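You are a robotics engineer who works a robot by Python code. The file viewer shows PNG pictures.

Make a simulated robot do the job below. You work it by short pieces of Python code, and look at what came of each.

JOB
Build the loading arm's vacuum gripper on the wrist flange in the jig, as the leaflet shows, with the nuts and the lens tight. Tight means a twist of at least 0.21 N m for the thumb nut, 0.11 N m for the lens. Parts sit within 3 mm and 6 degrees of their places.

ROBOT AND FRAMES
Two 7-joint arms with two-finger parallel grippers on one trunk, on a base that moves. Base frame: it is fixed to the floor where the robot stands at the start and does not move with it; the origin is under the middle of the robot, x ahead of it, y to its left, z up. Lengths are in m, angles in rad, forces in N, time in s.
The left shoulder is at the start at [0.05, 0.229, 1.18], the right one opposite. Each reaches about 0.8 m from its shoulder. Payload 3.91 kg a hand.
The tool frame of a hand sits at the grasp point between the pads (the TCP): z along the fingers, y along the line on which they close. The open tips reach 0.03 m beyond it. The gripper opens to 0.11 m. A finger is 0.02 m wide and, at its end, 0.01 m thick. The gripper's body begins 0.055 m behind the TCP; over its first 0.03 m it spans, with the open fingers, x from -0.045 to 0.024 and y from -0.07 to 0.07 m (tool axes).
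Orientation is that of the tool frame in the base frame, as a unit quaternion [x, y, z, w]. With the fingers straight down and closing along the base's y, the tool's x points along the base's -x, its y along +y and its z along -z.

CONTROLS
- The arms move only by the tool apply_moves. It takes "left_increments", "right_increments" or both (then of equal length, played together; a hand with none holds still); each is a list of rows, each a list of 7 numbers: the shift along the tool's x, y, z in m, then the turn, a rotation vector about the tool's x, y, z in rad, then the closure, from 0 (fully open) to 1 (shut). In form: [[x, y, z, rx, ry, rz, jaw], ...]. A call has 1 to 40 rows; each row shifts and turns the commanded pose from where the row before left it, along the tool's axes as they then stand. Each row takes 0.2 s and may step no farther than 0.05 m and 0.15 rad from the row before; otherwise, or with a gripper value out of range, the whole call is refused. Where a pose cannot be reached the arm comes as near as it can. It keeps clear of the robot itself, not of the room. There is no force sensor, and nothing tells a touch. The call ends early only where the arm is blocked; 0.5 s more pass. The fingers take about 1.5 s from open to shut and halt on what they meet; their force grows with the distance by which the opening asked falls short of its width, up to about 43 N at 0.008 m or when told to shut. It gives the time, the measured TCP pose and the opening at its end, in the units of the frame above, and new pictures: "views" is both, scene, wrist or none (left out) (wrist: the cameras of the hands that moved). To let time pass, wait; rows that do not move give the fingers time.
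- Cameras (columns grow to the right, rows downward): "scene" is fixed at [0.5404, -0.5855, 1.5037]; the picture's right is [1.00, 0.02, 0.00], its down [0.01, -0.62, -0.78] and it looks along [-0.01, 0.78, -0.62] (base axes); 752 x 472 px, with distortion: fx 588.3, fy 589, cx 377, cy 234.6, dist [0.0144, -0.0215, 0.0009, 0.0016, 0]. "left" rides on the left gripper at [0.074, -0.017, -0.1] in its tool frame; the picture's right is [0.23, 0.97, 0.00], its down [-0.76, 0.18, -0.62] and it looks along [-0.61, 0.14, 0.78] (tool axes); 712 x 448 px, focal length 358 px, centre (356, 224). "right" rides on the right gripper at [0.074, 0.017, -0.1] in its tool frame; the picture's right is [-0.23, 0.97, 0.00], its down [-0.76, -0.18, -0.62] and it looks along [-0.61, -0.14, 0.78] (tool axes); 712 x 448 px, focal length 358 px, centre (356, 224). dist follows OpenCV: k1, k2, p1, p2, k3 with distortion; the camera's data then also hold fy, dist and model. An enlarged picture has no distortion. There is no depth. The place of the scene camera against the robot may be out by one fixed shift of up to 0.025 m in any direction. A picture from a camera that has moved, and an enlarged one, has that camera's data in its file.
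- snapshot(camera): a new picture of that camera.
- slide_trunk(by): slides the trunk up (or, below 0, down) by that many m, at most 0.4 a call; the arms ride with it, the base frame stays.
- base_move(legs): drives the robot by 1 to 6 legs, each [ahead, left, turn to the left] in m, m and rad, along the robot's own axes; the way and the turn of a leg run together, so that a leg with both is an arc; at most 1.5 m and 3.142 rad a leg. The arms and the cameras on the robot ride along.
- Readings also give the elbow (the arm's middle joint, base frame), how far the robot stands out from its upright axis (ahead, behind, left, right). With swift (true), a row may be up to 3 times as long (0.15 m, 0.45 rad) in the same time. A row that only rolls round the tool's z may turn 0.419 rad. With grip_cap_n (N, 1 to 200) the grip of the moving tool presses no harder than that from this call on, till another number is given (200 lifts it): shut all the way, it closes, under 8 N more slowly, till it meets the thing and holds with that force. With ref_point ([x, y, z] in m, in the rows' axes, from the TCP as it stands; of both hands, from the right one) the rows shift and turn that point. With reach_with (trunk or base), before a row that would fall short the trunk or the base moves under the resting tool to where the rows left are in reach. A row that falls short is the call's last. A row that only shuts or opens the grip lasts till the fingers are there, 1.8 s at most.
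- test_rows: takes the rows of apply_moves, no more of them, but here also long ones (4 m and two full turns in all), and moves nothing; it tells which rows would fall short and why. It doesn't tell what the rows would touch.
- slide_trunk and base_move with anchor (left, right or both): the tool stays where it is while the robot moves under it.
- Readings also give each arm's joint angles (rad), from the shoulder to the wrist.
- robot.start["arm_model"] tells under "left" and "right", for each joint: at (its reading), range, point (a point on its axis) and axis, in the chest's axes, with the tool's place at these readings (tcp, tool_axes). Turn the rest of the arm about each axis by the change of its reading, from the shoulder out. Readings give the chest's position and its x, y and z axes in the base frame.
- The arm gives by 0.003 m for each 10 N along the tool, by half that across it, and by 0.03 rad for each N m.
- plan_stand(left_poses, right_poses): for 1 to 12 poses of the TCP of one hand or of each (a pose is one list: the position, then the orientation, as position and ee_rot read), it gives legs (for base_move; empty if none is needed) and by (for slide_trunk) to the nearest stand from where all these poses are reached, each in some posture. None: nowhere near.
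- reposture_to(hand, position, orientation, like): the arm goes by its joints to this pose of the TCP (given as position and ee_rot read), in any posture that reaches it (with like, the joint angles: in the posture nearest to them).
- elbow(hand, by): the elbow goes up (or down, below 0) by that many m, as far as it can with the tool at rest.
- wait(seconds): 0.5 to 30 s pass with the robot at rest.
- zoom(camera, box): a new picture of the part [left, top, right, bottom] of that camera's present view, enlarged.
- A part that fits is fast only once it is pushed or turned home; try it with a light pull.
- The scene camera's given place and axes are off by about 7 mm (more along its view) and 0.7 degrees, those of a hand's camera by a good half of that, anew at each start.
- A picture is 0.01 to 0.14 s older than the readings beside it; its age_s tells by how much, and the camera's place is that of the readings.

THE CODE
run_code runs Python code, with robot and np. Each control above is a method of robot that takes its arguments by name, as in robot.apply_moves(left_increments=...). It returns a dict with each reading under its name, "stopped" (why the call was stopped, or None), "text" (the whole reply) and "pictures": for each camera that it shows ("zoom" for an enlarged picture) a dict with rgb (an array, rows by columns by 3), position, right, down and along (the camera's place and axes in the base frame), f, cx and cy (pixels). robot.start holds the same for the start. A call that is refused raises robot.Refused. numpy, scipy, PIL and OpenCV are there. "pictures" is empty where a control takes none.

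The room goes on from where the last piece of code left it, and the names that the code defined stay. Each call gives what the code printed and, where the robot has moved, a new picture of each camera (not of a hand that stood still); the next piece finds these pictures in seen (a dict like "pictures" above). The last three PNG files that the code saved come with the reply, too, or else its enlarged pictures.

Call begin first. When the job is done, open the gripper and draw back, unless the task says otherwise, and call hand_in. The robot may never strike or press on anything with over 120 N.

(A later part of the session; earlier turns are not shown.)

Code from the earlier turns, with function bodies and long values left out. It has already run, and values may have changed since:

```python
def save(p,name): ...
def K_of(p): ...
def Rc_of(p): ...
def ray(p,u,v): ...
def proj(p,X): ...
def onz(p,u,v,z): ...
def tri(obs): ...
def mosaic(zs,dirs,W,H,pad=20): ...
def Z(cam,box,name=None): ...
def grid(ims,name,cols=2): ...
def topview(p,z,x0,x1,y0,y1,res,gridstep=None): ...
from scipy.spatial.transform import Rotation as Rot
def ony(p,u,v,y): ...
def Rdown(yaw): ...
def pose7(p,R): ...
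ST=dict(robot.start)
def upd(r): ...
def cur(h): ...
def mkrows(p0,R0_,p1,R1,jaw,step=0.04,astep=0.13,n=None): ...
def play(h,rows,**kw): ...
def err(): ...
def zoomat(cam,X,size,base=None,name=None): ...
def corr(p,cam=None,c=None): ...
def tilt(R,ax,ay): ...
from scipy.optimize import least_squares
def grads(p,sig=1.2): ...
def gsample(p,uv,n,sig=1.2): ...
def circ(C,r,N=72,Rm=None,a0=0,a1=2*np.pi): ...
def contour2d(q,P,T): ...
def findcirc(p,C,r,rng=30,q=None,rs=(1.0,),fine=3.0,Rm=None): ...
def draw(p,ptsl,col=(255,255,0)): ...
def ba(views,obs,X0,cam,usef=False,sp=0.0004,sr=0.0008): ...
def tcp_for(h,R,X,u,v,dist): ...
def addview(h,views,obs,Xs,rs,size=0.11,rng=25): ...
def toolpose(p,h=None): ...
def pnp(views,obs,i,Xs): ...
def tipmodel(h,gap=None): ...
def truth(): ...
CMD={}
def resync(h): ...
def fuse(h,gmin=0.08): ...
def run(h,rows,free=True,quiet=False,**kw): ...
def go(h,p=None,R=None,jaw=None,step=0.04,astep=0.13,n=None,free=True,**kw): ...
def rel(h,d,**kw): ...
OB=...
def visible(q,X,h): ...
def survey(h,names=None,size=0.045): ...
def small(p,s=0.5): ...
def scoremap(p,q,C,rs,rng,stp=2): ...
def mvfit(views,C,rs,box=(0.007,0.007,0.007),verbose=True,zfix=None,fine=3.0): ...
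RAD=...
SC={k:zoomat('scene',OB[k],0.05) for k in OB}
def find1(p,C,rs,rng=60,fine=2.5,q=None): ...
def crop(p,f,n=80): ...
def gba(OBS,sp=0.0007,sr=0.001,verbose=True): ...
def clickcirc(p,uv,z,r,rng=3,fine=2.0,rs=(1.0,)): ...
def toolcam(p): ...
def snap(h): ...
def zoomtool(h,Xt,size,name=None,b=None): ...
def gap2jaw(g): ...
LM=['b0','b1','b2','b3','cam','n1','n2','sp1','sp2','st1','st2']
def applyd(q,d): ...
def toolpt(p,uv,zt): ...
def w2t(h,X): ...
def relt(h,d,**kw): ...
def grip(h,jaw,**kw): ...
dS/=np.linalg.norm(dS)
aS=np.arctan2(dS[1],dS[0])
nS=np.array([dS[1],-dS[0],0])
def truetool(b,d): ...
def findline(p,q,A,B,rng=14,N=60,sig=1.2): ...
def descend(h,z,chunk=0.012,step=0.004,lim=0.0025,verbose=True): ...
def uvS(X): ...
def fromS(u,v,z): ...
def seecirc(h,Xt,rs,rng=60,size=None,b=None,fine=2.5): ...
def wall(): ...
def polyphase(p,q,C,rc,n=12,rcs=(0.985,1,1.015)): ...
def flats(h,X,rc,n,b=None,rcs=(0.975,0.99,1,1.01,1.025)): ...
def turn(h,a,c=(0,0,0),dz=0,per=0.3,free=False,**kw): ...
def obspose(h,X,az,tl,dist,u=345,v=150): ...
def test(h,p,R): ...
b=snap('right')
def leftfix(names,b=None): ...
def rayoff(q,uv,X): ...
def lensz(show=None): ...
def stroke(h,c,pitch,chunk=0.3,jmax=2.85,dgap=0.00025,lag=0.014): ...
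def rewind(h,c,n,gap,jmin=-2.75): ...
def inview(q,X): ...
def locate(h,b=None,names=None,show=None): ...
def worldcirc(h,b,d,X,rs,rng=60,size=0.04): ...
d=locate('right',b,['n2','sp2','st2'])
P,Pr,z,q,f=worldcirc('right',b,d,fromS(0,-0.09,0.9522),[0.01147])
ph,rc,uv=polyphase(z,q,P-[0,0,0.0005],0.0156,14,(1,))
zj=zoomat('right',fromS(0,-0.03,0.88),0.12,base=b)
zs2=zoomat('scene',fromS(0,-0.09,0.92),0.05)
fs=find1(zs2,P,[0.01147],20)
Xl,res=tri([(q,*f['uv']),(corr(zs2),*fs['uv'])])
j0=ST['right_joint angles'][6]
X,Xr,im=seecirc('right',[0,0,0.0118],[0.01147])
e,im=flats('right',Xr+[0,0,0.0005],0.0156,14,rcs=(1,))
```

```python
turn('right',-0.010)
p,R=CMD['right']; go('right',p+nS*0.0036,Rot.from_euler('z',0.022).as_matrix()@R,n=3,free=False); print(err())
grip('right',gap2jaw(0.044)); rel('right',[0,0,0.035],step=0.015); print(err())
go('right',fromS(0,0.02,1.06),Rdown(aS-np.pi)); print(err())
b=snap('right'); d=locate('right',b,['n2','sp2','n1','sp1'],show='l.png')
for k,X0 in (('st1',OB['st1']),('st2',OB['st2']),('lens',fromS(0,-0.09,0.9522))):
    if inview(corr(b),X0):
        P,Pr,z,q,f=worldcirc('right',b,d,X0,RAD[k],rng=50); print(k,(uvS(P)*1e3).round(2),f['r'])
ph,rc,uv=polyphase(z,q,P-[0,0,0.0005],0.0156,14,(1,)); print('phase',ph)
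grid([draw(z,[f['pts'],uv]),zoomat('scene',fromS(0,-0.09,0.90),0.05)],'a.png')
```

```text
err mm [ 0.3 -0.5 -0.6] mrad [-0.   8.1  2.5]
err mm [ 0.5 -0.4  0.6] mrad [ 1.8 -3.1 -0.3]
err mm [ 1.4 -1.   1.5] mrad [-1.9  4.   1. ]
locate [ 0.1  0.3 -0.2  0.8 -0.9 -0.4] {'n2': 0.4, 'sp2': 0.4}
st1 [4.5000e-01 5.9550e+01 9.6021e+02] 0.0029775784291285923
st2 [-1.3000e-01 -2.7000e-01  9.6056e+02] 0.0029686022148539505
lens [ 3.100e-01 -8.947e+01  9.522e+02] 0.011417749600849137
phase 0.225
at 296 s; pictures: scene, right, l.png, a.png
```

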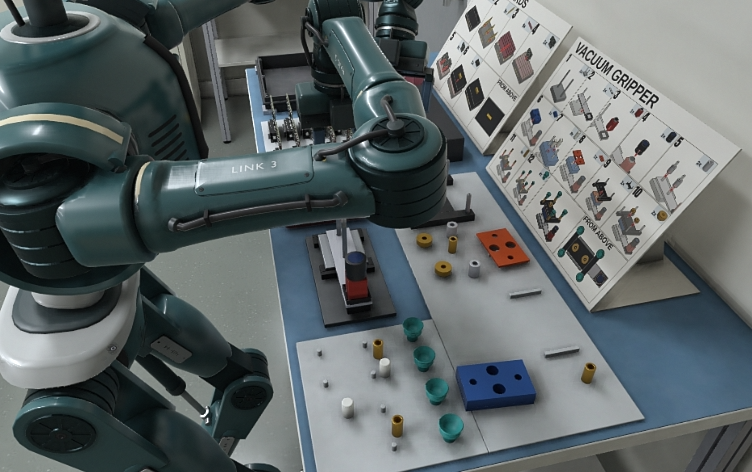

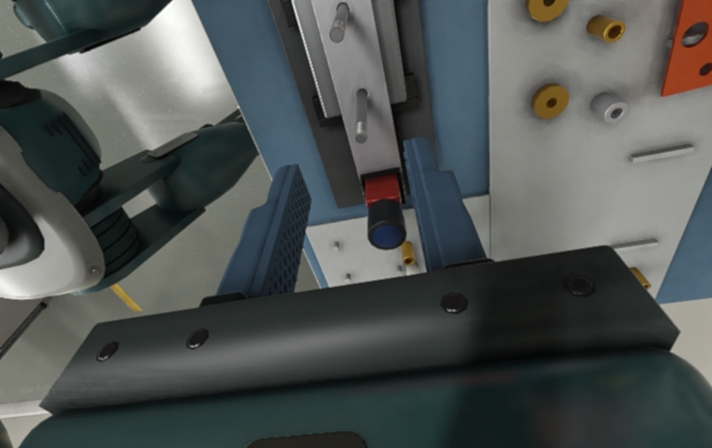

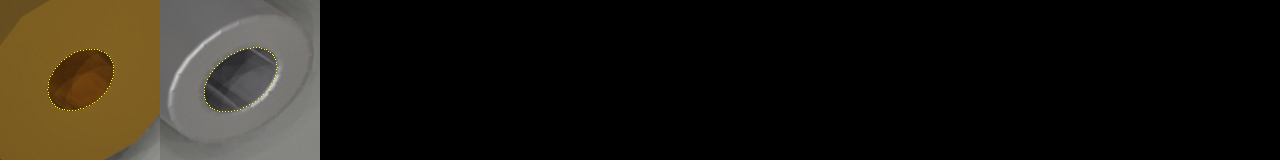

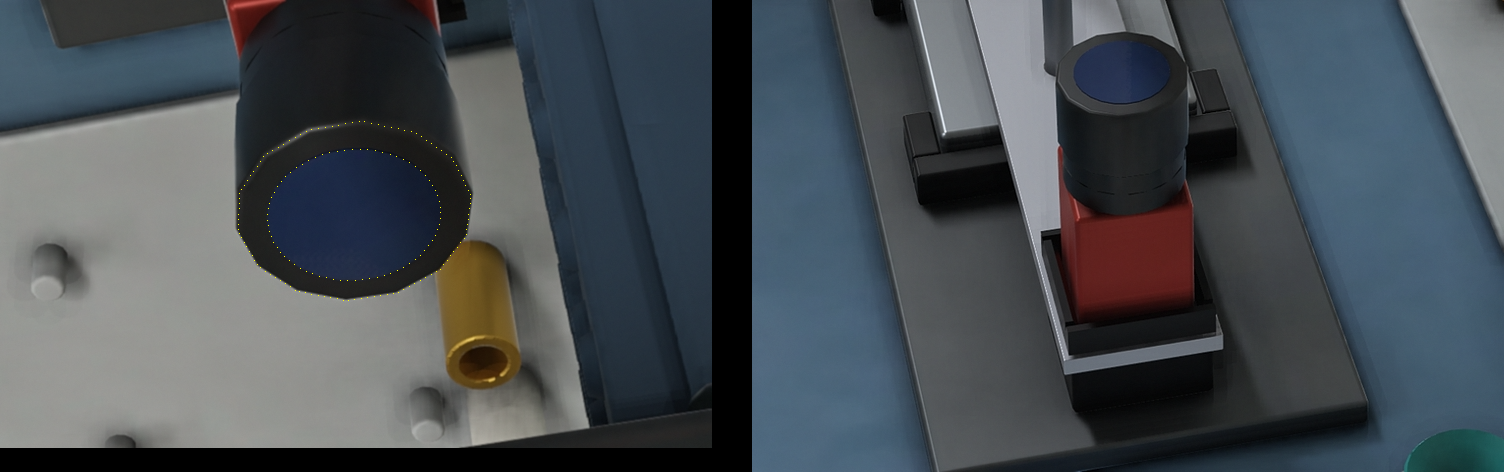

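```python
OB['lens']=P.copy()
OB0=dict(OB)
OB['st1']=fromS(0.00045,0.05955,0.9602); st2new=fromS(-0.00013,-0.00027,0.9605)
O2=OB['st2'].copy()
def uvS(X): 
    D=np.asarray(X)-O2; return np.array([D@nS,D@dS,X[2]])
def fromS(u,v,z): 
    X=O2+u*nS+v*dS; X[2]=z; return X
OB['st2']=st2new
p,R=obspose('left',fromS(0,0.03,0.93),1.55,0.55,0.42); print(p); go('left',p,R); print(ST['left_joint angles'])
def hover_round(h,C,rs,yaw,gap,clear=0.012,safe=1.03):
    C=np.array(C,float); p=CMD[h][0]
    if p[2]<safe-0.005: go(h,[p[0],p[1],safe])
    go(h,[C[0],C[1],safe],Rdown(yaw),jaw=gap2jaw(gap))
    go(h,[C[0],C[1],C[2]+0.03+clear],step=0.03)
    return seecirc(h,w2t(h,C),rs)
def grasp_round(h,C,rs,depth,X,cap=20,lift=0.04,tol=0.003):
    assert np.hypot(*X[:2])<0.005,'part not where expected'
    relt(h,[X[0],X[1],0]); ok=descend(h,C[2]+0.03-depth,chunk=0.05,step=0.010,verbose=False); assert ok
    X,Xr,im1=seecirc(h,[0,0,0.03-depth],rs)
    assert np.hypot(*X[:2])<tol,'part not between the fingers'
    if np.hypot(*X[:2])>0.0009: relt(h,[X[0]*0.7,X[1]*0.8,0],free=False)
    grip(h,1.0,grip_cap_n=cap); print('gap',ST[h+'_finger_gap'],err())
    rel(h,[0,0,lift],n=3)
    X,Xr,im2=seecirc(h,[0,0,0.03-depth],rs); print('gap',ST[h+'_finger_gap'])
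    return X,Xr,[im1,im2]
X,Xr,im0=hover_round('right',OB['sp2'],[0.0046,0.0088],aS-np.pi,0.032)
X,Xr,ims=grasp_round('right',OB['sp2'],[0.0046,0.0088],0.013,X)
grid([im0]+ims,'a.png')
```

```text
[0.46782489 0.4218707  1.10453346]
[1.778, 1.237, -1.548, 1.803, 2.215, -1.58, -1.204]
  seen [-1.    0.1  41.96] r 4.532 by-size [-2.16 -0.21 44.19] q 0.63 0.52 0.94
  seen [ 0.67  0.42 17.  ] r 4.479 by-size [-1.37 -0.13 20.33] q 0.66 0.52 0.93
gap 0.017 err mm [-0.2 -0.3 -0. ] mrad [ 1.5 -1.1  0.7]
  seen [ 0.16  0.13 17.  ] r 4.564 by-size [-0.45 -0.03 17.98] q 0.72 0.48 0.89
gap 0.017
at 304 s; pictures: scene, right, left, a.png
```

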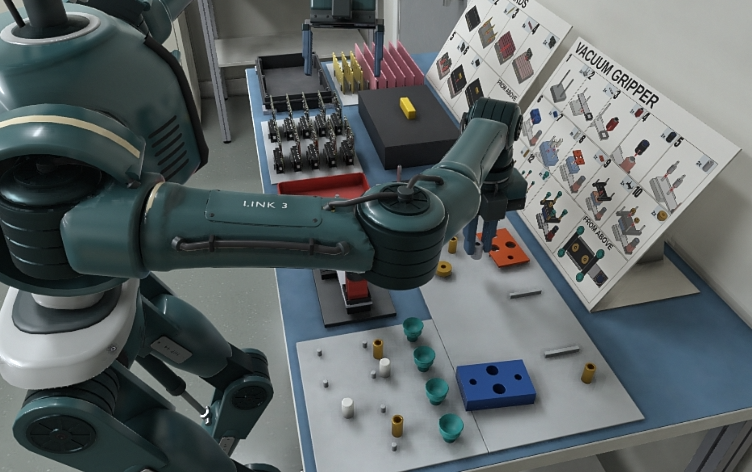

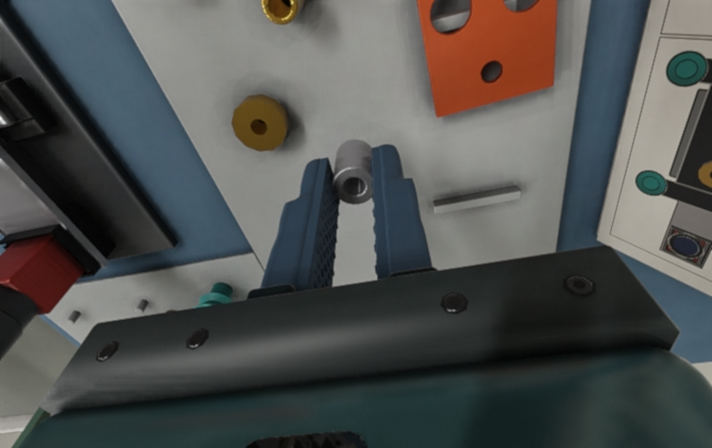

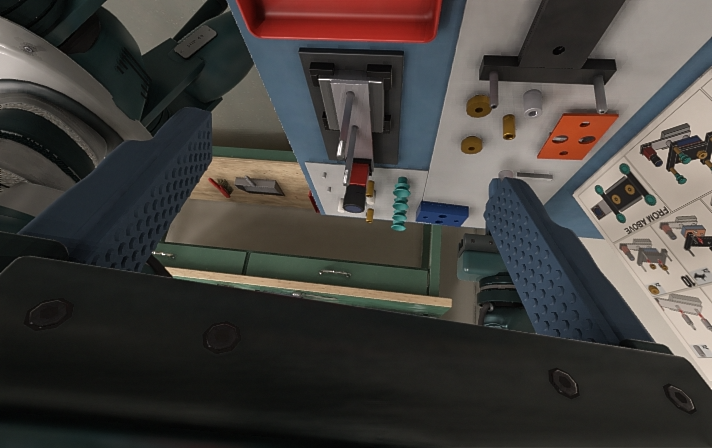

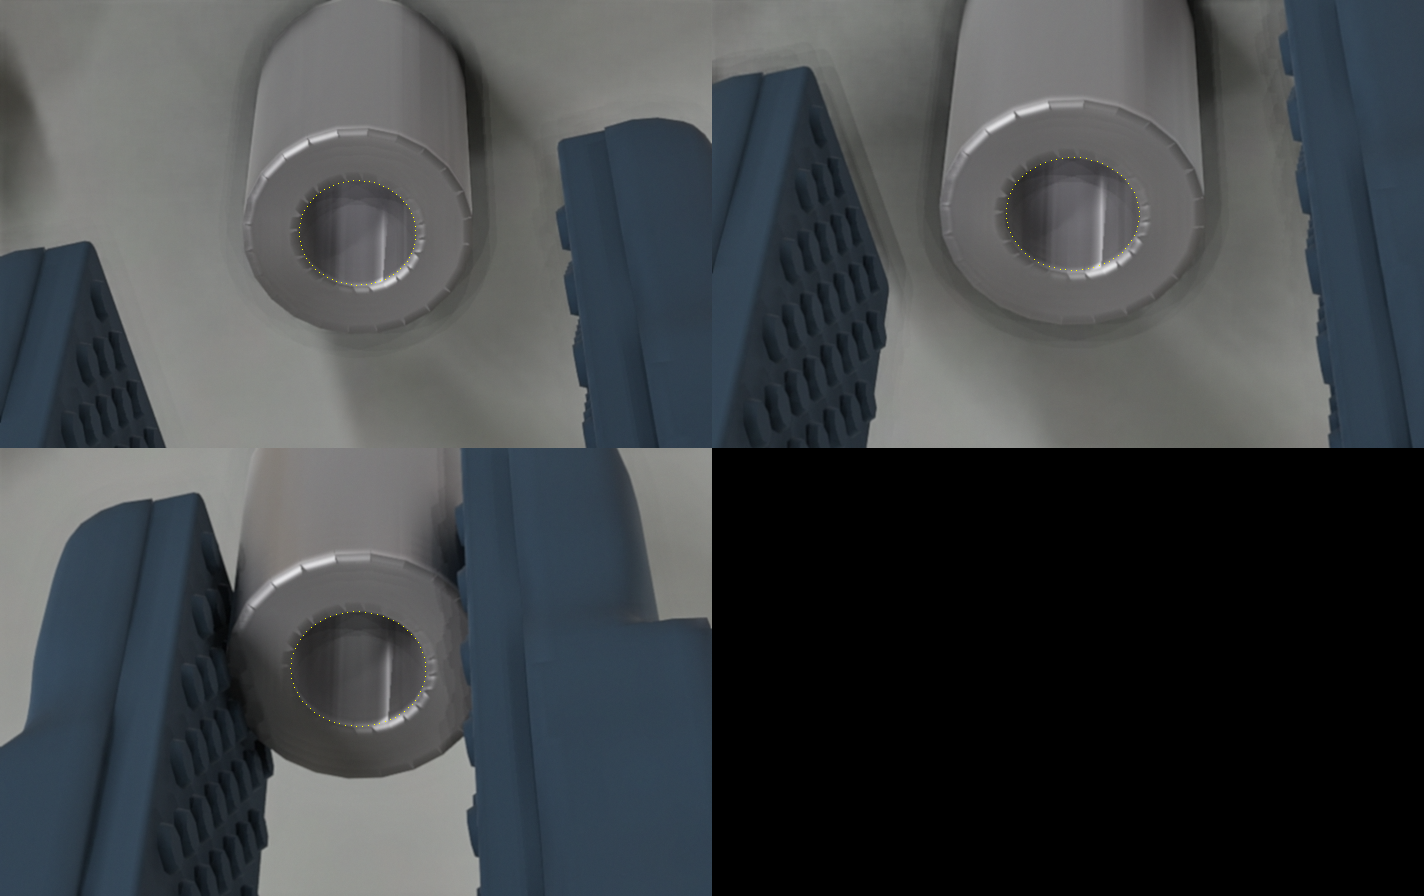

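```python
def over(h,T,Hh,zbot,gapz,rs,yaw=None,safe=1.04):
    """bring the held part (axis Hh in tool, bottom at tool z zbot) gapz above target top T, measure T"""
    p,R=CMD[h]; R=R if yaw is None else Rdown(yaw); zt=T[2]+zbot+gapz; s=max(safe,zt)
    if p[2]<s-0.003: go(h,[p[0],p[1],s],step=0.03)
    P=T-R@np.array([Hh[0],Hh[1],0]); go(h,[P[0],P[1],s],R,step=0.03)
    if s>zt+1e-4: go(h,[P[0],P[1],zt],step=0.015)
    print(err(),'gap',ST[h+'_finger_gap'])
    return seecirc(h,w2t(h,T),rs,rng=40)
Hs=X.copy()
X,Xr,im=over('right',OB['st1'],Hs,0.042,0.027,[0.00298])
X2,_,im2=seecirc('right',Hs,[0.0046,0.0088])
zl=zoomat('left',OB['st1']+[0,0,0.02],0.06)
grid([im,zl['rgb'][::-1,::-1]],'a.png')
```

```text
err mm [ 1.3  2.6 -0.1] mrad [-0.6  2.8  0.8] gap 0.017
  seen [-0.33 -1.3  68.99] r 3.006 by-size [ 0.34 -1.11 67.45] q 0.53 0.65 0.61
  seen [ 0.24  0.17 17.  ] r 4.507 by-size [-1.33 -0.25 19.54] q 0.77 0.49 0.89
at 308 s; pictures: scene, right, a.png
```

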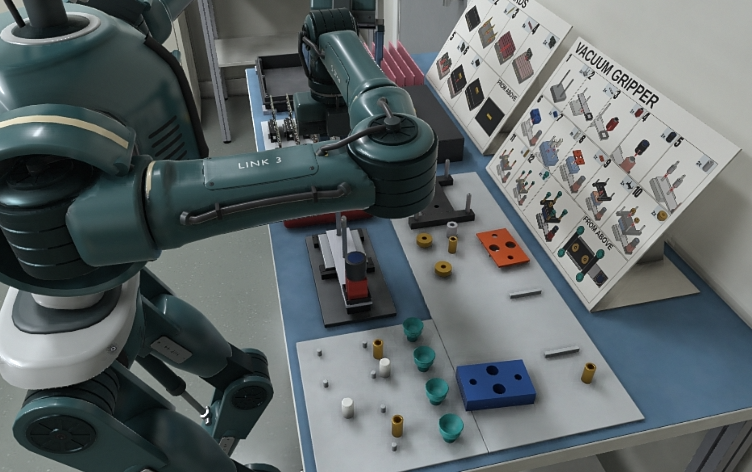

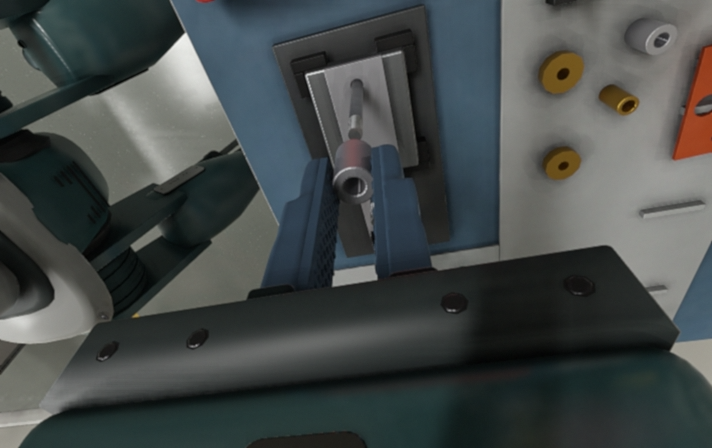

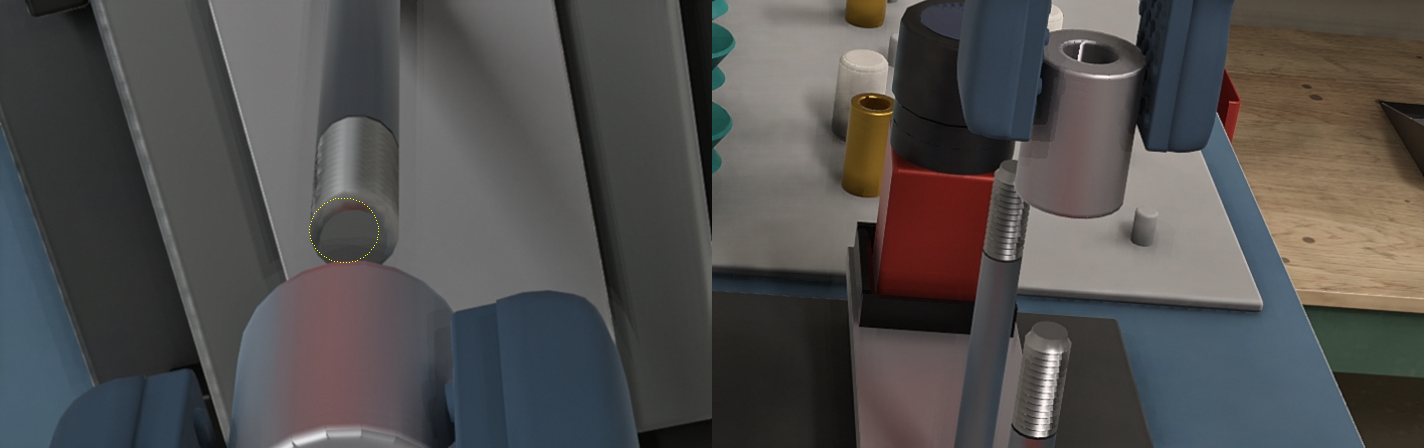

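```python
def revmodel(q,C,feats,sg):
    """C: axis point at the top; feats in depth below the top; sg=+1 tool frame, -1 world"""
    C=np.asarray(C,float); v=(q['position']-C)[:2]; D=np.linalg.norm(v); a=np.arctan2(v[1],v[0]); Ps=[];Ts=[]
    for f in feats:
        if f[0]=='ring':
            _,r,dz,part=f; rg={'full':(0,2*np.pi),'near':(a-1.4,a+1.4),'far':(a+np.pi-1.4,a+np.pi+1.4)}[part]
            P,T=circ(C+[0,0,sg*dz],r,40 if part=='full' else 24,a0=rg[0],a1=rg[1])
        else:
            _,r,d0,d1=f; P=[];T=[]
            for s in(-1,1):
                an=a+s*np.arccos(min(r/D,0.99))
                for dz in np.linspace(d0,d1,16): P.append(C+[r*np.cos(an),r*np.sin(an),sg*dz]); T.append([0,0,1.])
            P=np.array(P);T=np.array(T)
        Ps.append(P);Ts.append(T)
    return np.vstack(Ps),np.vstack(Ts)
def revfit(views,C,feats,sg,rng=0.004,zr=0.0,verbose=True):
    """views: list of (picture, camera)"""
    C=np.array(C,float); C0=C.copy()
    for st,r,z_,sig in ((0.00015,rng,zr,1.6),(0.00004,0.0003,min(zr,0.0006),1.2)):
        g=np.arange(-r,r+1e-9,st); gz=np.arange(-z_,z_+1e-9,st*2) if z_ else [0.]
        G=np.stack(np.meshgrid(g,g,gz),-1).reshape(-1,3); sc=np.zeros(len(G))
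        for p,q in views:
            P,T=revmodel(q,C,feats,sg); uv,n=contour2d(q,P,T)
            J=np.stack([(proj(q,P+e*1e-4)-uv)/1e-4 for e in np.eye(3)],0)
            for i in range(0,len(G),8000):
                sc[i:i+8000]+=np.sqrt(gsample(p,uv[None]-0.5+np.einsum('gk,knd->gnd',G[i:i+8000],J),n[None],sig)).mean(1)
        C=C+G[sc.argmax()]
    ims=[draw(p,[contour2d(q,*revmodel(q,C,feats,sg))[0]-0.5]) for p,q in views]
    if verbose: print('  fit',(C*1e3).round(2),'score',round(sc.max()/len(views),2))
    return C,ims
STUD=[('ring',0.003,0,'full'),('ring',0.004,0.0172,'near'),('sil',0.004,0.002,0.017),('sil',0.004,0.018,0.04)]
SPAC=[('ring',0.0046,0.0003,'full'),('sil',0.009,0.001,0.024),('ring',0.009,0.0247,'near'),('ring',0.009,0.0003,'far')]
def seerev(h,Xt,feats,size=0.045,rng=0.004,zr=0.0,b=None,dzc=0.008):
    Xt=np.array(Xt,float); z=zoomtool(h,Xt+[0,0,dzc],size,b=b); C,ims=revfit([(z,toolcam(z))],Xt,feats,1,rng,zr); return C,ims[0]
X,im=seerev('right',w2t('right',OB['st1']),STUD); Xs,im2=seerev('right',Hs,SPAC)
b=snap('right'); d=locate('right',b,['n1','n2','sp1']); pT,RT=truetool(b,d); print(RT.T@(OB['st1']-pT)*1e3)
grid([im,im2],'a.png')
```

```text
fit [-1.13 -0.58 68.99] score 0.76
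  fit [ 0.04  0.05 17.  ] score 0.66
locate [-0.2 -0.3  0.8  0.4  0.5  2.9] {'n1': 0.2, 'n2': 0.7, 'sp1': 0.4}
[-1.7412241  -0.57802038 69.45080674]
at 308 s; pictures: a.png
```

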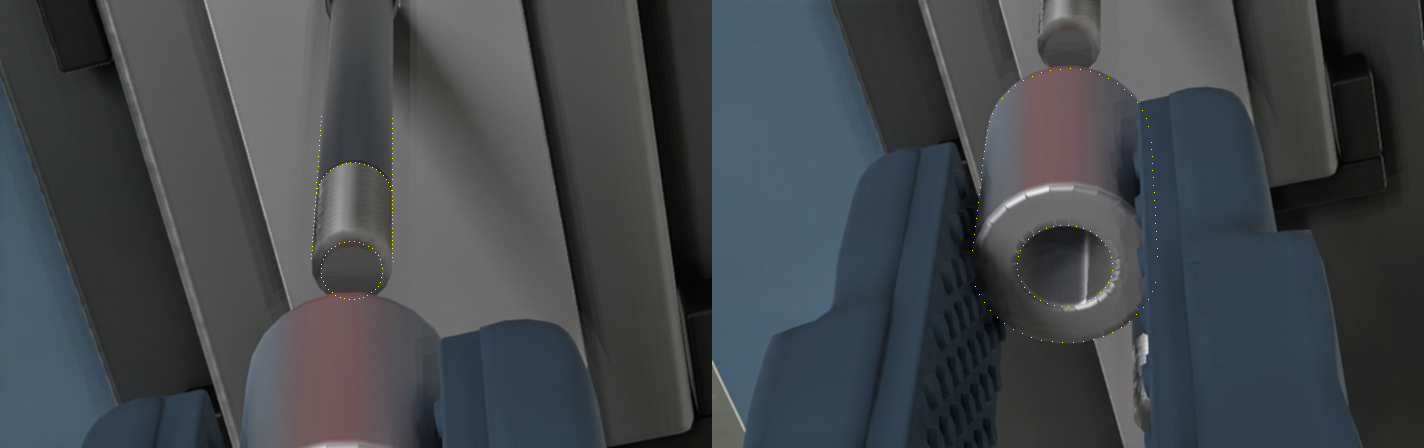

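```python
relt('right',[-0.0014,-0.00063,0])
ok=descend('right',1.005,chunk=0.03,step=0.008) and descend('right',0.992,chunk=0.0045,step=0.0025)
z1=zoomat('left',OB['st1'],0.06)
if ok: ok=descend('right',0.927,chunk=0.016,step=0.006) and descend('right',0.9215,chunk=0.003,step=0.002)
z2=zoomat('left',OB['st1']-[0,0,0.06],0.06)
def up(p): return (p['rgb'] if isinstance(p,dict) else p)[::-1,::-1]
if CMD['right'][0][2]<0.925:
    grip('right',gap2jaw(0.03)); rel('right',[0,0,0.03],step=0.015); rel('right',[0,0,0.08])
z3=zoomat('left',OB['st1']-[0,0,0.06],0.06)
grid([up(z1),up(z2),up(z3)],'a.png')
```

```text
[(1.005, 1.3, 0.6, 0.7)]
[(1.0005, -0.1, 0.7, -1.1), (0.996, 0.6, -0.6, 0.7), (0.992, 0.5, 0.5, -0.9)]
[(0.976, 0.1, 0.6, 0.1), (0.96, 1.1, 0.9, -0.3), (0.944, 0.5, -0.1, 1.8), (0.928, 0.3, 1.1, 0.4), (0.927, 0.5, 1.6, -0.5)]
[(0.924, -0.2, 1.3, 1.0), (0.9215, 0.9, 0.6, -0.3)]
at 320 s; pictures: scene, right, a.png
```

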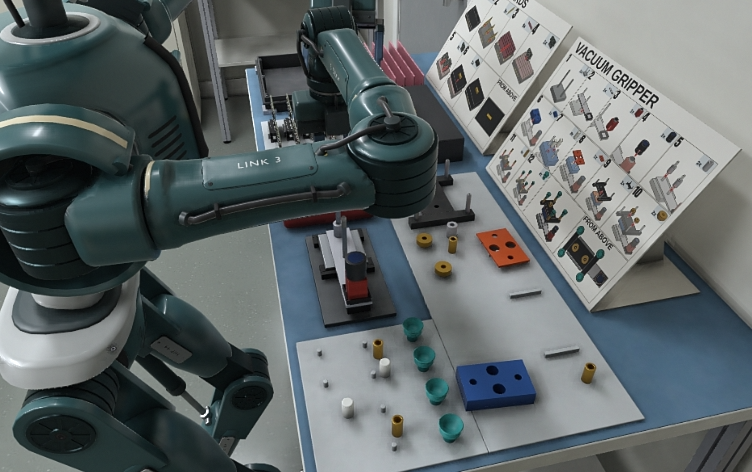

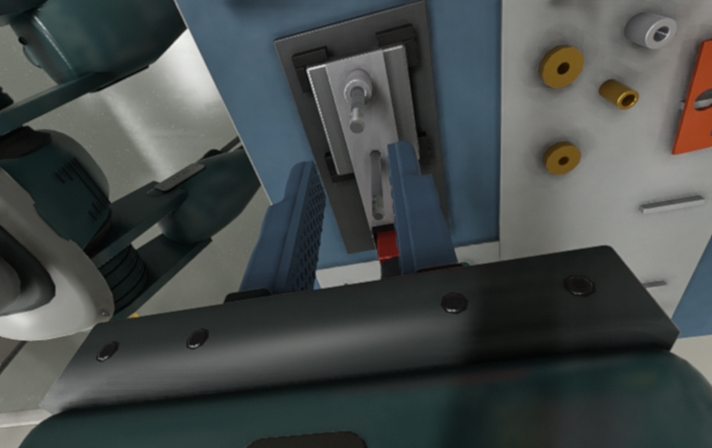

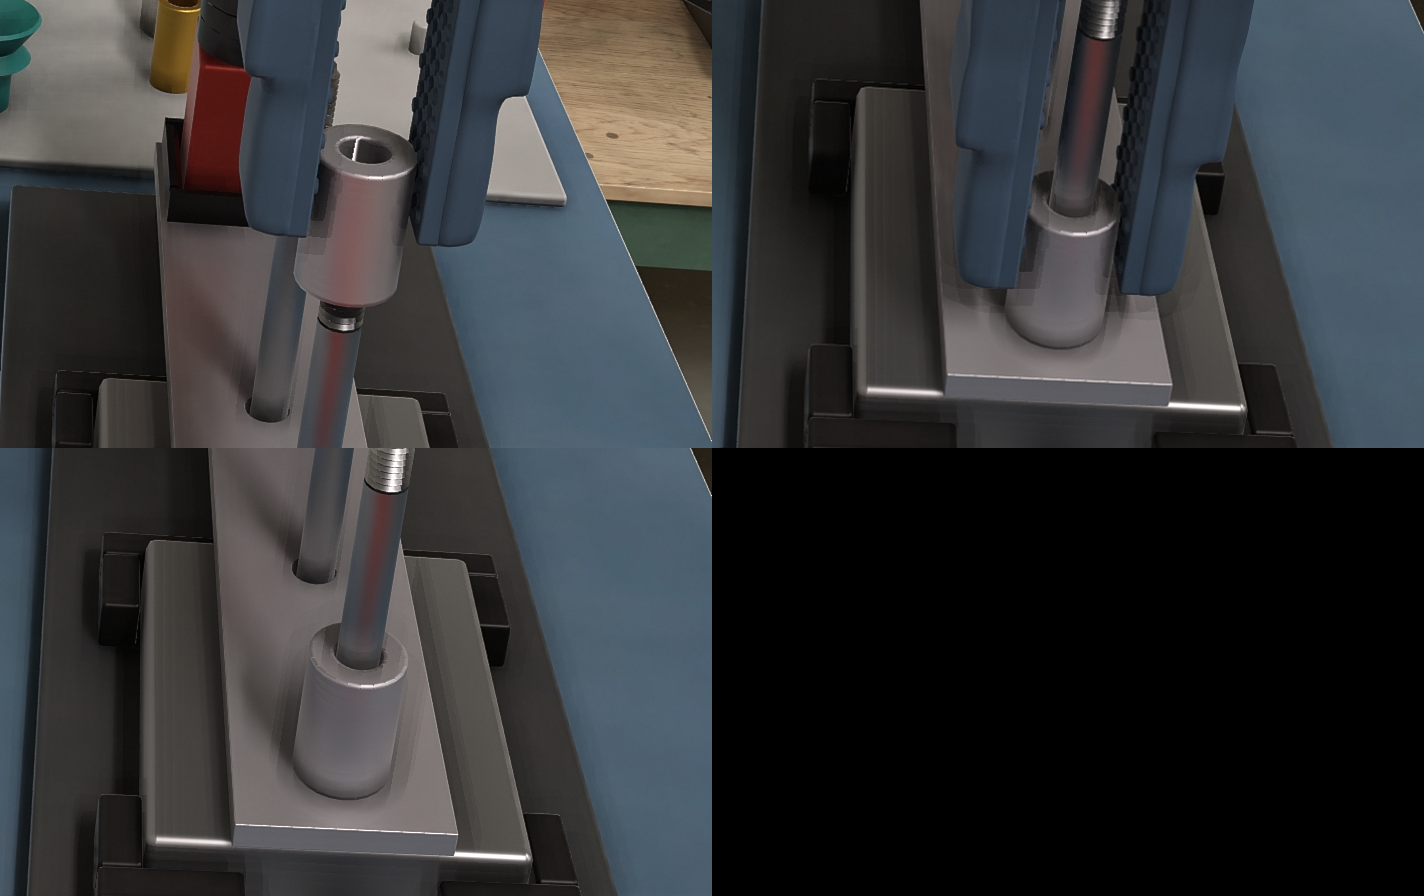

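```python
def hover(h,C,feats,yaw,gap,clear=0.012,safe=1.03,size=0.045):
    C=np.array(C,float); p=CMD[h][0]
    if p[2]<safe-0.005: go(h,[p[0],p[1],safe])
    go(h,[C[0],C[1],safe],Rdown(yaw),jaw=gap2jaw(gap))
    go(h,[C[0],C[1],C[2]+0.03+clear],step=0.03); print(err(),ST[h+'_joint angles'])
    return seerev(h,w2t(h,C),feats,size=size)
def grasp(h,C,feats,depth,X,cap=20,lift=0.04,size=0.045):
    assert np.hypot(*X[:2])<0.0035,'part not where expected'
    relt(h,[X[0],X[1],0]); ok=descend(h,C[2]+0.03-depth,chunk=0.05,step=0.010,verbose=False); assert ok
    X,im1=seerev(h,[0,0,0.03-depth],feats,size=size)
    assert np.hypot(*X[:2])<0.003,'part not between the fingers'
    if np.hypot(*X[:2])>0.0009: relt(h,[X[0]*0.7,X[1]*0.8,0],free=False)
    grip(h,1.0,grip_cap_n=cap); print('gap',ST[h+'_finger_gap'],err())
    rel(h,[0,0,lift],n=3)
    X,im2=seerev(h,[0,0,0.03-depth],feats,size=size); print('gap',ST[h+'_finger_gap'])
    return X,[im1,im2]
def over(h,T,Hh,zbot,gapz,feats,yaw=None,safe=1.04):
    p,R=CMD[h]; R=R if yaw is None else Rdown(yaw); zt=T[2]+zbot+gapz; s=max(safe,zt)
    if p[2]<s-0.003: go(h,[p[0],p[1],s],step=0.03)
    P=T-R@np.array([Hh[0],Hh[1],0]); go(h,[P[0],P[1],s],R,step=0.03)
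    if s>zt+1e-4: go(h,[P[0],P[1],zt],step=0.015)
    print(err(),'gap',ST[h+'_finger_gap'])
    return seerev(h,w2t(h,T),feats)
X,im0=hover('right',OB['sp1'],SPAC,aS-np.pi,0.031)
Hs,ims=grasp('right',OB['sp1'],SPAC,0.013,X)
X,im=over('right',OB['st2'],Hs,0.042,0.027,STUD,yaw=aS-np.pi); Hs,im2=seerev('right',Hs,SPAC)
grid([im0,ims[1],im,im2],'a.png')
```

```text
err mm [ 1.9 -1.9  0.6] mrad [-2.5 -0.4 -3.2] [1.45, -0.094, -1.597, 0.853, -1.653, 1.485, -0.623]
  fit [ 1.47 -0.33 42.05] score 0.67
  fit [-0.98  0.11 17.  ] score 0.72
gap 0.0171 err mm [ 0.1  0.1 -1.1] mrad [-2.1 -0.4 -1.3]
  fit [-1.62  0.03 17.  ] score 0.59
gap 0.017
err mm [ 0.7  0.2 -1.4] mrad [-1.5  1.4 -1.5] gap 0.017
  fit [-1.36 -0.19 68.89] score 0.68
  fit [-1.55e+00 -1.00e-02  1.70e+01] score 0.64
at 331 s; pictures: scene, right, a.png
```

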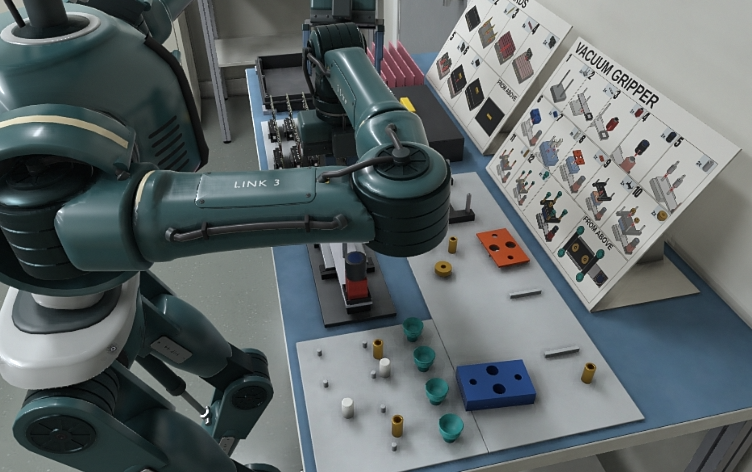

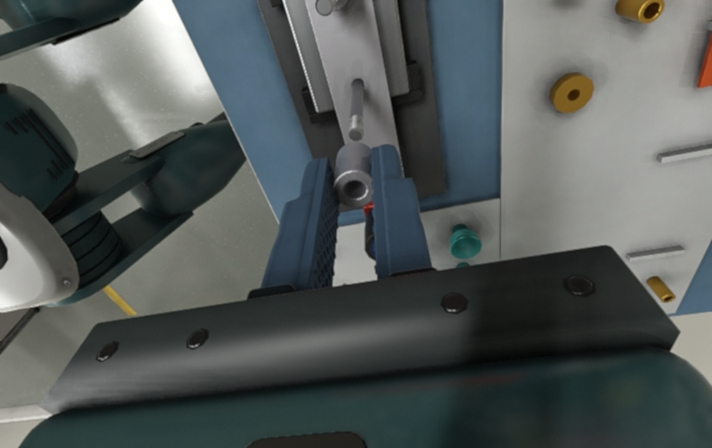

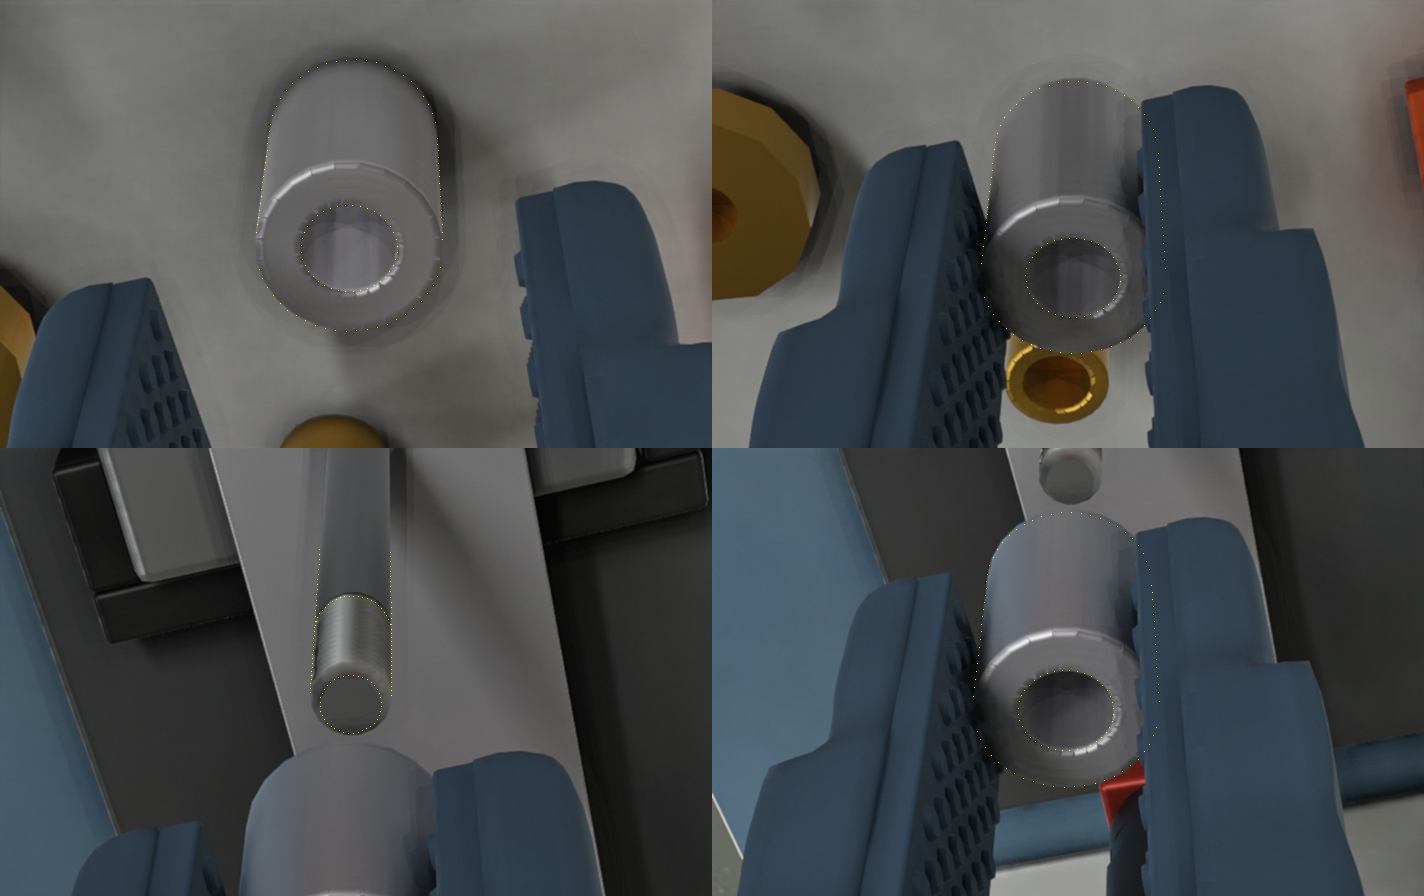

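```python
relt('right',[0.0001,-0.0002,0])
ok=descend('right',1.005,chunk=0.03,step=0.008) and descend('right',0.992,chunk=0.0045,step=0.0025)
if ok: ok=descend('right',0.927,chunk=0.016,step=0.006) and descend('right',0.921,chunk=0.003,step=0.002)
assert CMD['right'][0][2]<0.925
grip('right',gap2jaw(0.03)); rel('right',[0,0,0.03],step=0.015); rel('right',[0,0,0.08])
z3=zoomat('left',fromS(0,0.03,0.9),0.07)
aM=np.arctan2(*(OB['b1']-OB['b0'])[1::-1]); BL=(OB['b0']+OB['b1'])/2; print(aM,BL)
go('right',[BL[0],BL[1],1.03],Rdown(aM-np.pi),jaw=gap2jaw(0.07)); go('right',[BL[0],BL[1],0.925],step=0.03); print(err(),ST['right_joint angles'])
b=snap('right'); d=locate('right',b,['b0','b1','b2','b3'],show='l.png'); pT,RT=truetool(b,d); print(RT.T@(BL-pT)*1e3,RT.T@(OB['b1']-OB['b0'])*1e3)
S=corr(SC['blue']); cs=np.array([onz(S,*uv,0.8773) for uv in [(153,159),(545,119),(628,321),(217,367)]]); print(np.linalg.norm(np.roll(cs,-1,0)-cs,axis=1),cs.mean(0))
grid([up(z3),b],'a.png')
```

```text
[(1.005, -0.4, 0.7, -1.3)]
[(1.0005, 0.0, 1.6, -1.6), (0.996, -0.3, 0.2, -2.4), (0.992, -0.9, -0.1, -0.7)]
[(0.976, -0.5, 0.5, -0.9), (0.96, -0.7, -0.1, 0.2), (0.944, -0.4, -0.0, 0.6), (0.928, -0.4, -0.0, 0.1), (0.927, -0.9, -0.2, 0.3)]
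[(0.924, 0.7, 0.7, 0.5), (0.921, -0.6, 0.3, 0.7)]
0.1555243869888064 [ 0.69520341 -0.08403729  0.87728989]
err mm [-0.2  0.3 -0.8] mrad [1.7 2.  2.6] [1.414, 0.888, -1.553, 1.616, -1.672, 1.473, 0.824]
locate [-1.6  0.2 -0.7 -0.   1.2  1.3] {'b0': 1.0, 'b1': 0.7, 'b2': 2.7, 'b3': 0.5}
[ 0.58770526  1.86195276 47.69896748] [ 5.99726971e+01  4.56085500e-02 -5.84566833e-03]
[0.09003468 0.05513588 0.08953748 0.05549729] [ 0.69520084 -0.08399867  0.8773    ]
at 348 s; pictures: scene, right, l.png, a.png
```

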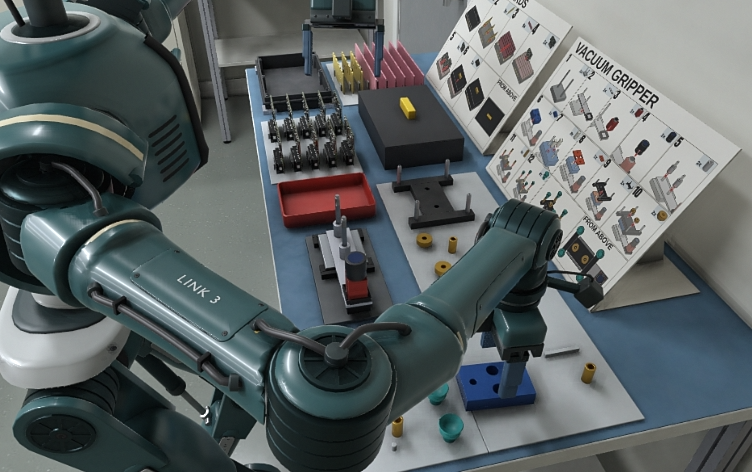

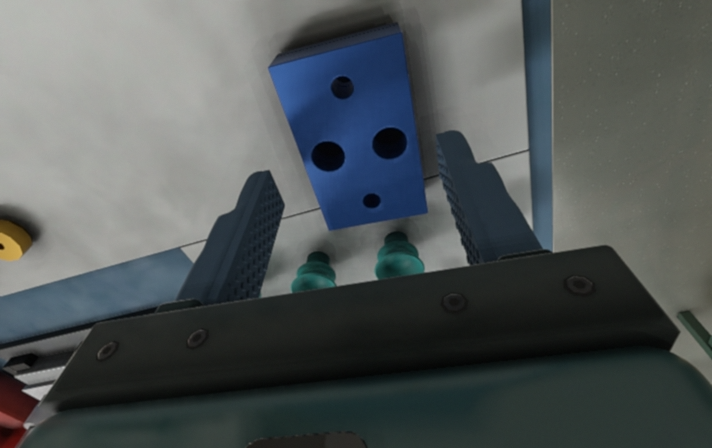

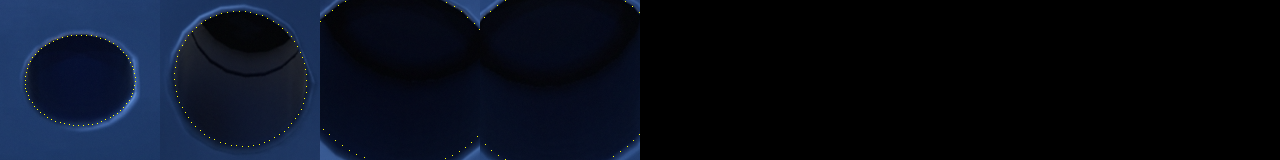

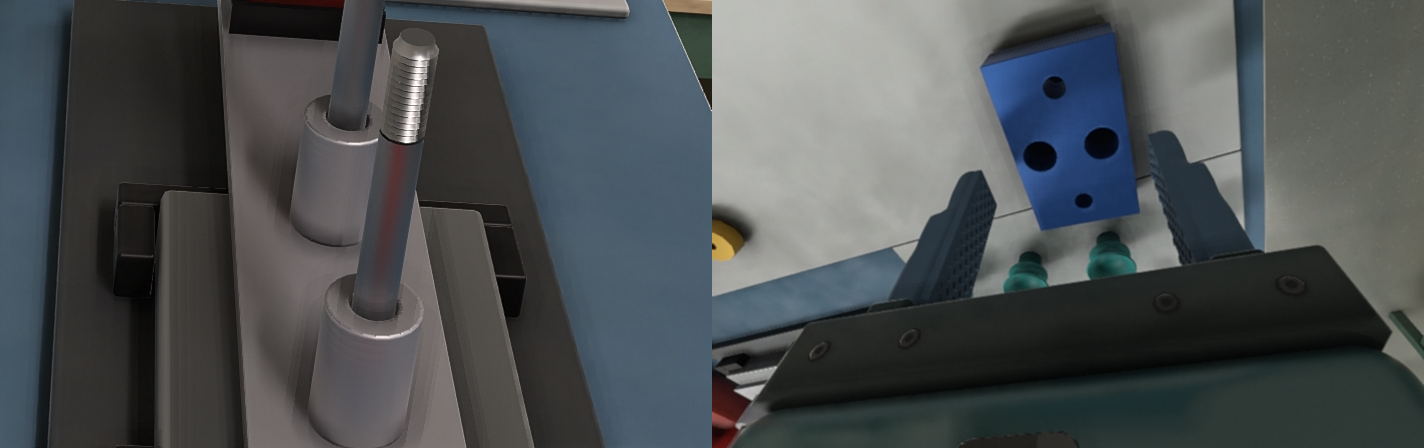

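```python
def holes2(h,c,half,r,zt,extra=()):
    """pose of a plate in the tool frame from holes at c+-half along x (and extra (x,y,r))"""
    b=snap(h); z=zoomtool(h,[c[0],c[1],zt],0.095,b=b); q=toolcam(z); pts=[];ob=[]
    M=[(half,0,r),(-half,0,r)]+list(extra)
    for x,y,rr in M:
        Xg=np.array([c[0]+x,c[1]+y,zt]); zz=zoomtool(h,Xg,0.03,b=b); qq=toolcam(zz)
        f=find1(zz,Xg,[rr],50,q=qq); ob.append((qq,f['uv'],x,y)); P=onz(qq,*f['uv'],zt); pts.append(proj(q,circ(P,f['r'])[0])-.5)
    def res(w): return np.ravel([proj(qq,np.array([w[0]+x*np.cos(w[3])-y*np.sin(w[3]),w[1]+x*np.sin(w[3])+y*np.cos(w[3]),w[2]]))-uv for qq,uv,x,y in ob])
    s=least_squares(res,[c[0],c[1],zt,0],x_scale=1e-3,loss='soft_l1'); print('  plate',(s.x*1e3).round(2),'res',s.fun.round(1))
    return s.x,draw(z,pts)
EB=[(0,0.015,0.0078),(0,-0.015,0.0078)]
relt('right',[0.0006,0.0018,0]); descend('right',0.8913,chunk=0.05,step=0.010)
w,im0=holes2('right',[0,0],0.03,0.0046,0.014,EB)
assert np.hypot(*w[:2])<0.003
grip('right',1.0,grip_cap_n=200); print(ST['right_finger_gap'],err())
rel('right',[0,0,0.04],n=3); print(ST['right_finger_gap'],err())
Hm,im1=holes2('right',w[:2],0.03,0.0046,w[2],EB)
grid([im0,im1],'a.png')
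```

```text
[(0.8913, 0.0, 1.1, -0.6)]
  plate [-0.5  -1.48 15.08  0.18] res [ 0.1 -0.6  0.  -0.9 -0.1  0.4 -0.1  1. ]
0.0557 err mm [ 0.1  1.3 -0.7] mrad [3.4 1.8 2.2]
0.0557 err mm [ 0.7 -1.5 -0.9] mrad [3.4 1.8 2.2]
  plate [-0.36  0.38 13.53  3.44] res [ 0.1  0.3 -0.1 -1.3  1.5 -0.  -1.6  0.5]
at 351 s; pictures: scene, right, a.png
```

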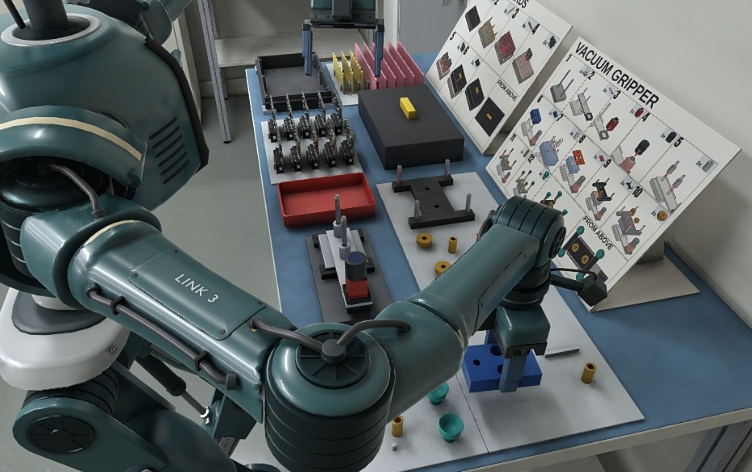

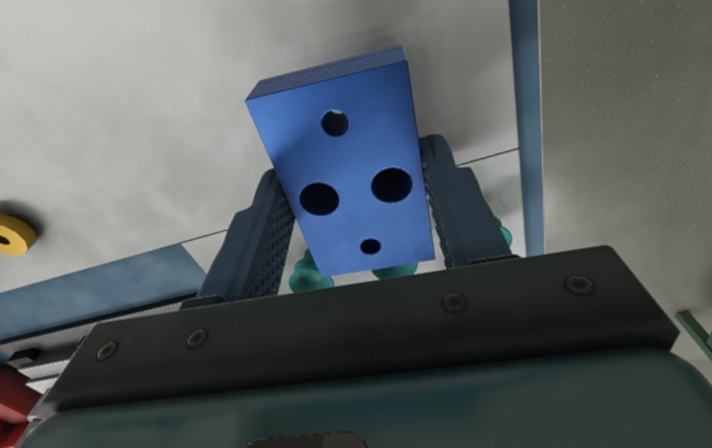

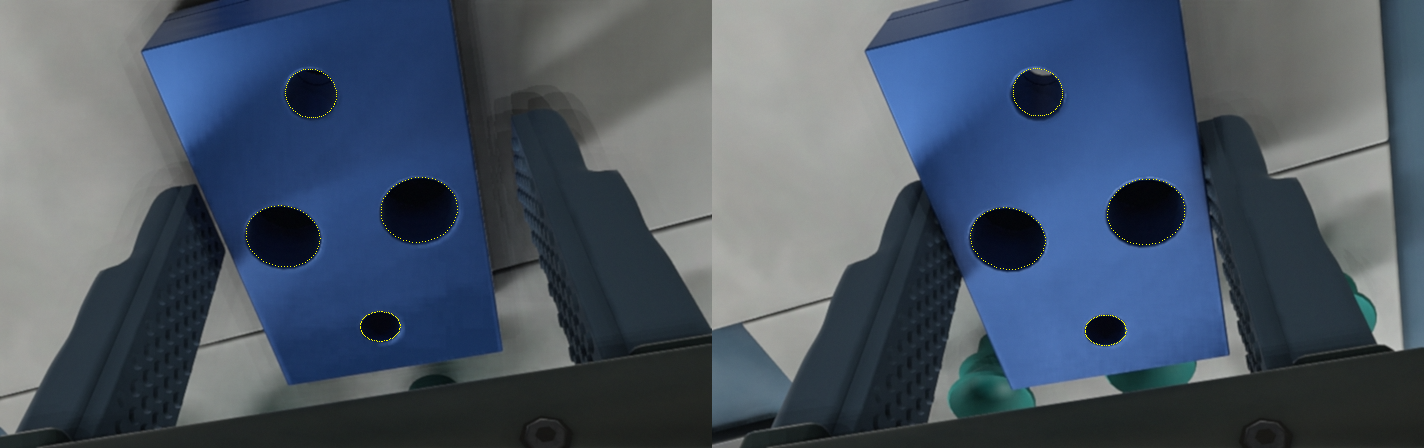

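```python
def studline():
    dv=OB['st1']-OB['st2']; return (OB['st1']+OB['st2'])/2,np.arctan2(dv[1],dv[0])
def plate_target(Hm,z):
    Cc,a=studline(); R=Rdown(a-np.pi+Hm[3]); P=Cc-R@np.array([Hm[0],Hm[1],0]); P[2]=z; return P,R
P,R=plate_target(Hm,1.04)
rel('right',[0,0,0.11],step=0.03); go('right',P-0.035*dS,R,step=0.025,astep=0.1); print(err(),ST['right_finger_gap'])
b=snap('right'); d=locate('right',b,['n1','n2'],show='l.png')
z=zoomat('right',OB['st1']-[0,0,0.008],0.045,base=b); q=applyd(corr(z),d)
X1,ims=revfit([(z,q)],OB['st1'],STUD,-1); print(uvS(X1)*1e3,uvS(OB['st1'])*1e3)
SLV=[('ring',0.0042,0.0003,'full'),('sil',0.007,0.001,0.025),('ring',0.007,0.0257,'near'),('ring',0.007,0.0003,'far')]
z=zoomat('right',OB['slB']-[0,0,0.008],0.05,base=b); q=applyd(corr(z),d); XB,im2=revfit([(z,q),(SC['slB'],corr(SC['slB']))],OB['slB'],SLV,-1,zr=0.002,rng=0.003)
grid(ims+im2+[b],'a.png')
```

```text
err mm [-0.5 -0.   0.2] mrad [ 0.3 -2.8  1.6] 0.0557
locate [-0.1 -0.2  0.  -0.4  0.4  0.4] {'n2': 0.1}
  fit [471.9  205.67 960.2 ] score 0.04
[  1.32065117  54.88394529 960.2       ] [4.500e-01 5.955e+01 9.602e+02]
  fit [662.34 201.29 882.26] score 0.68
at 356 s; pictures: scene, right, l.png, a.png
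```

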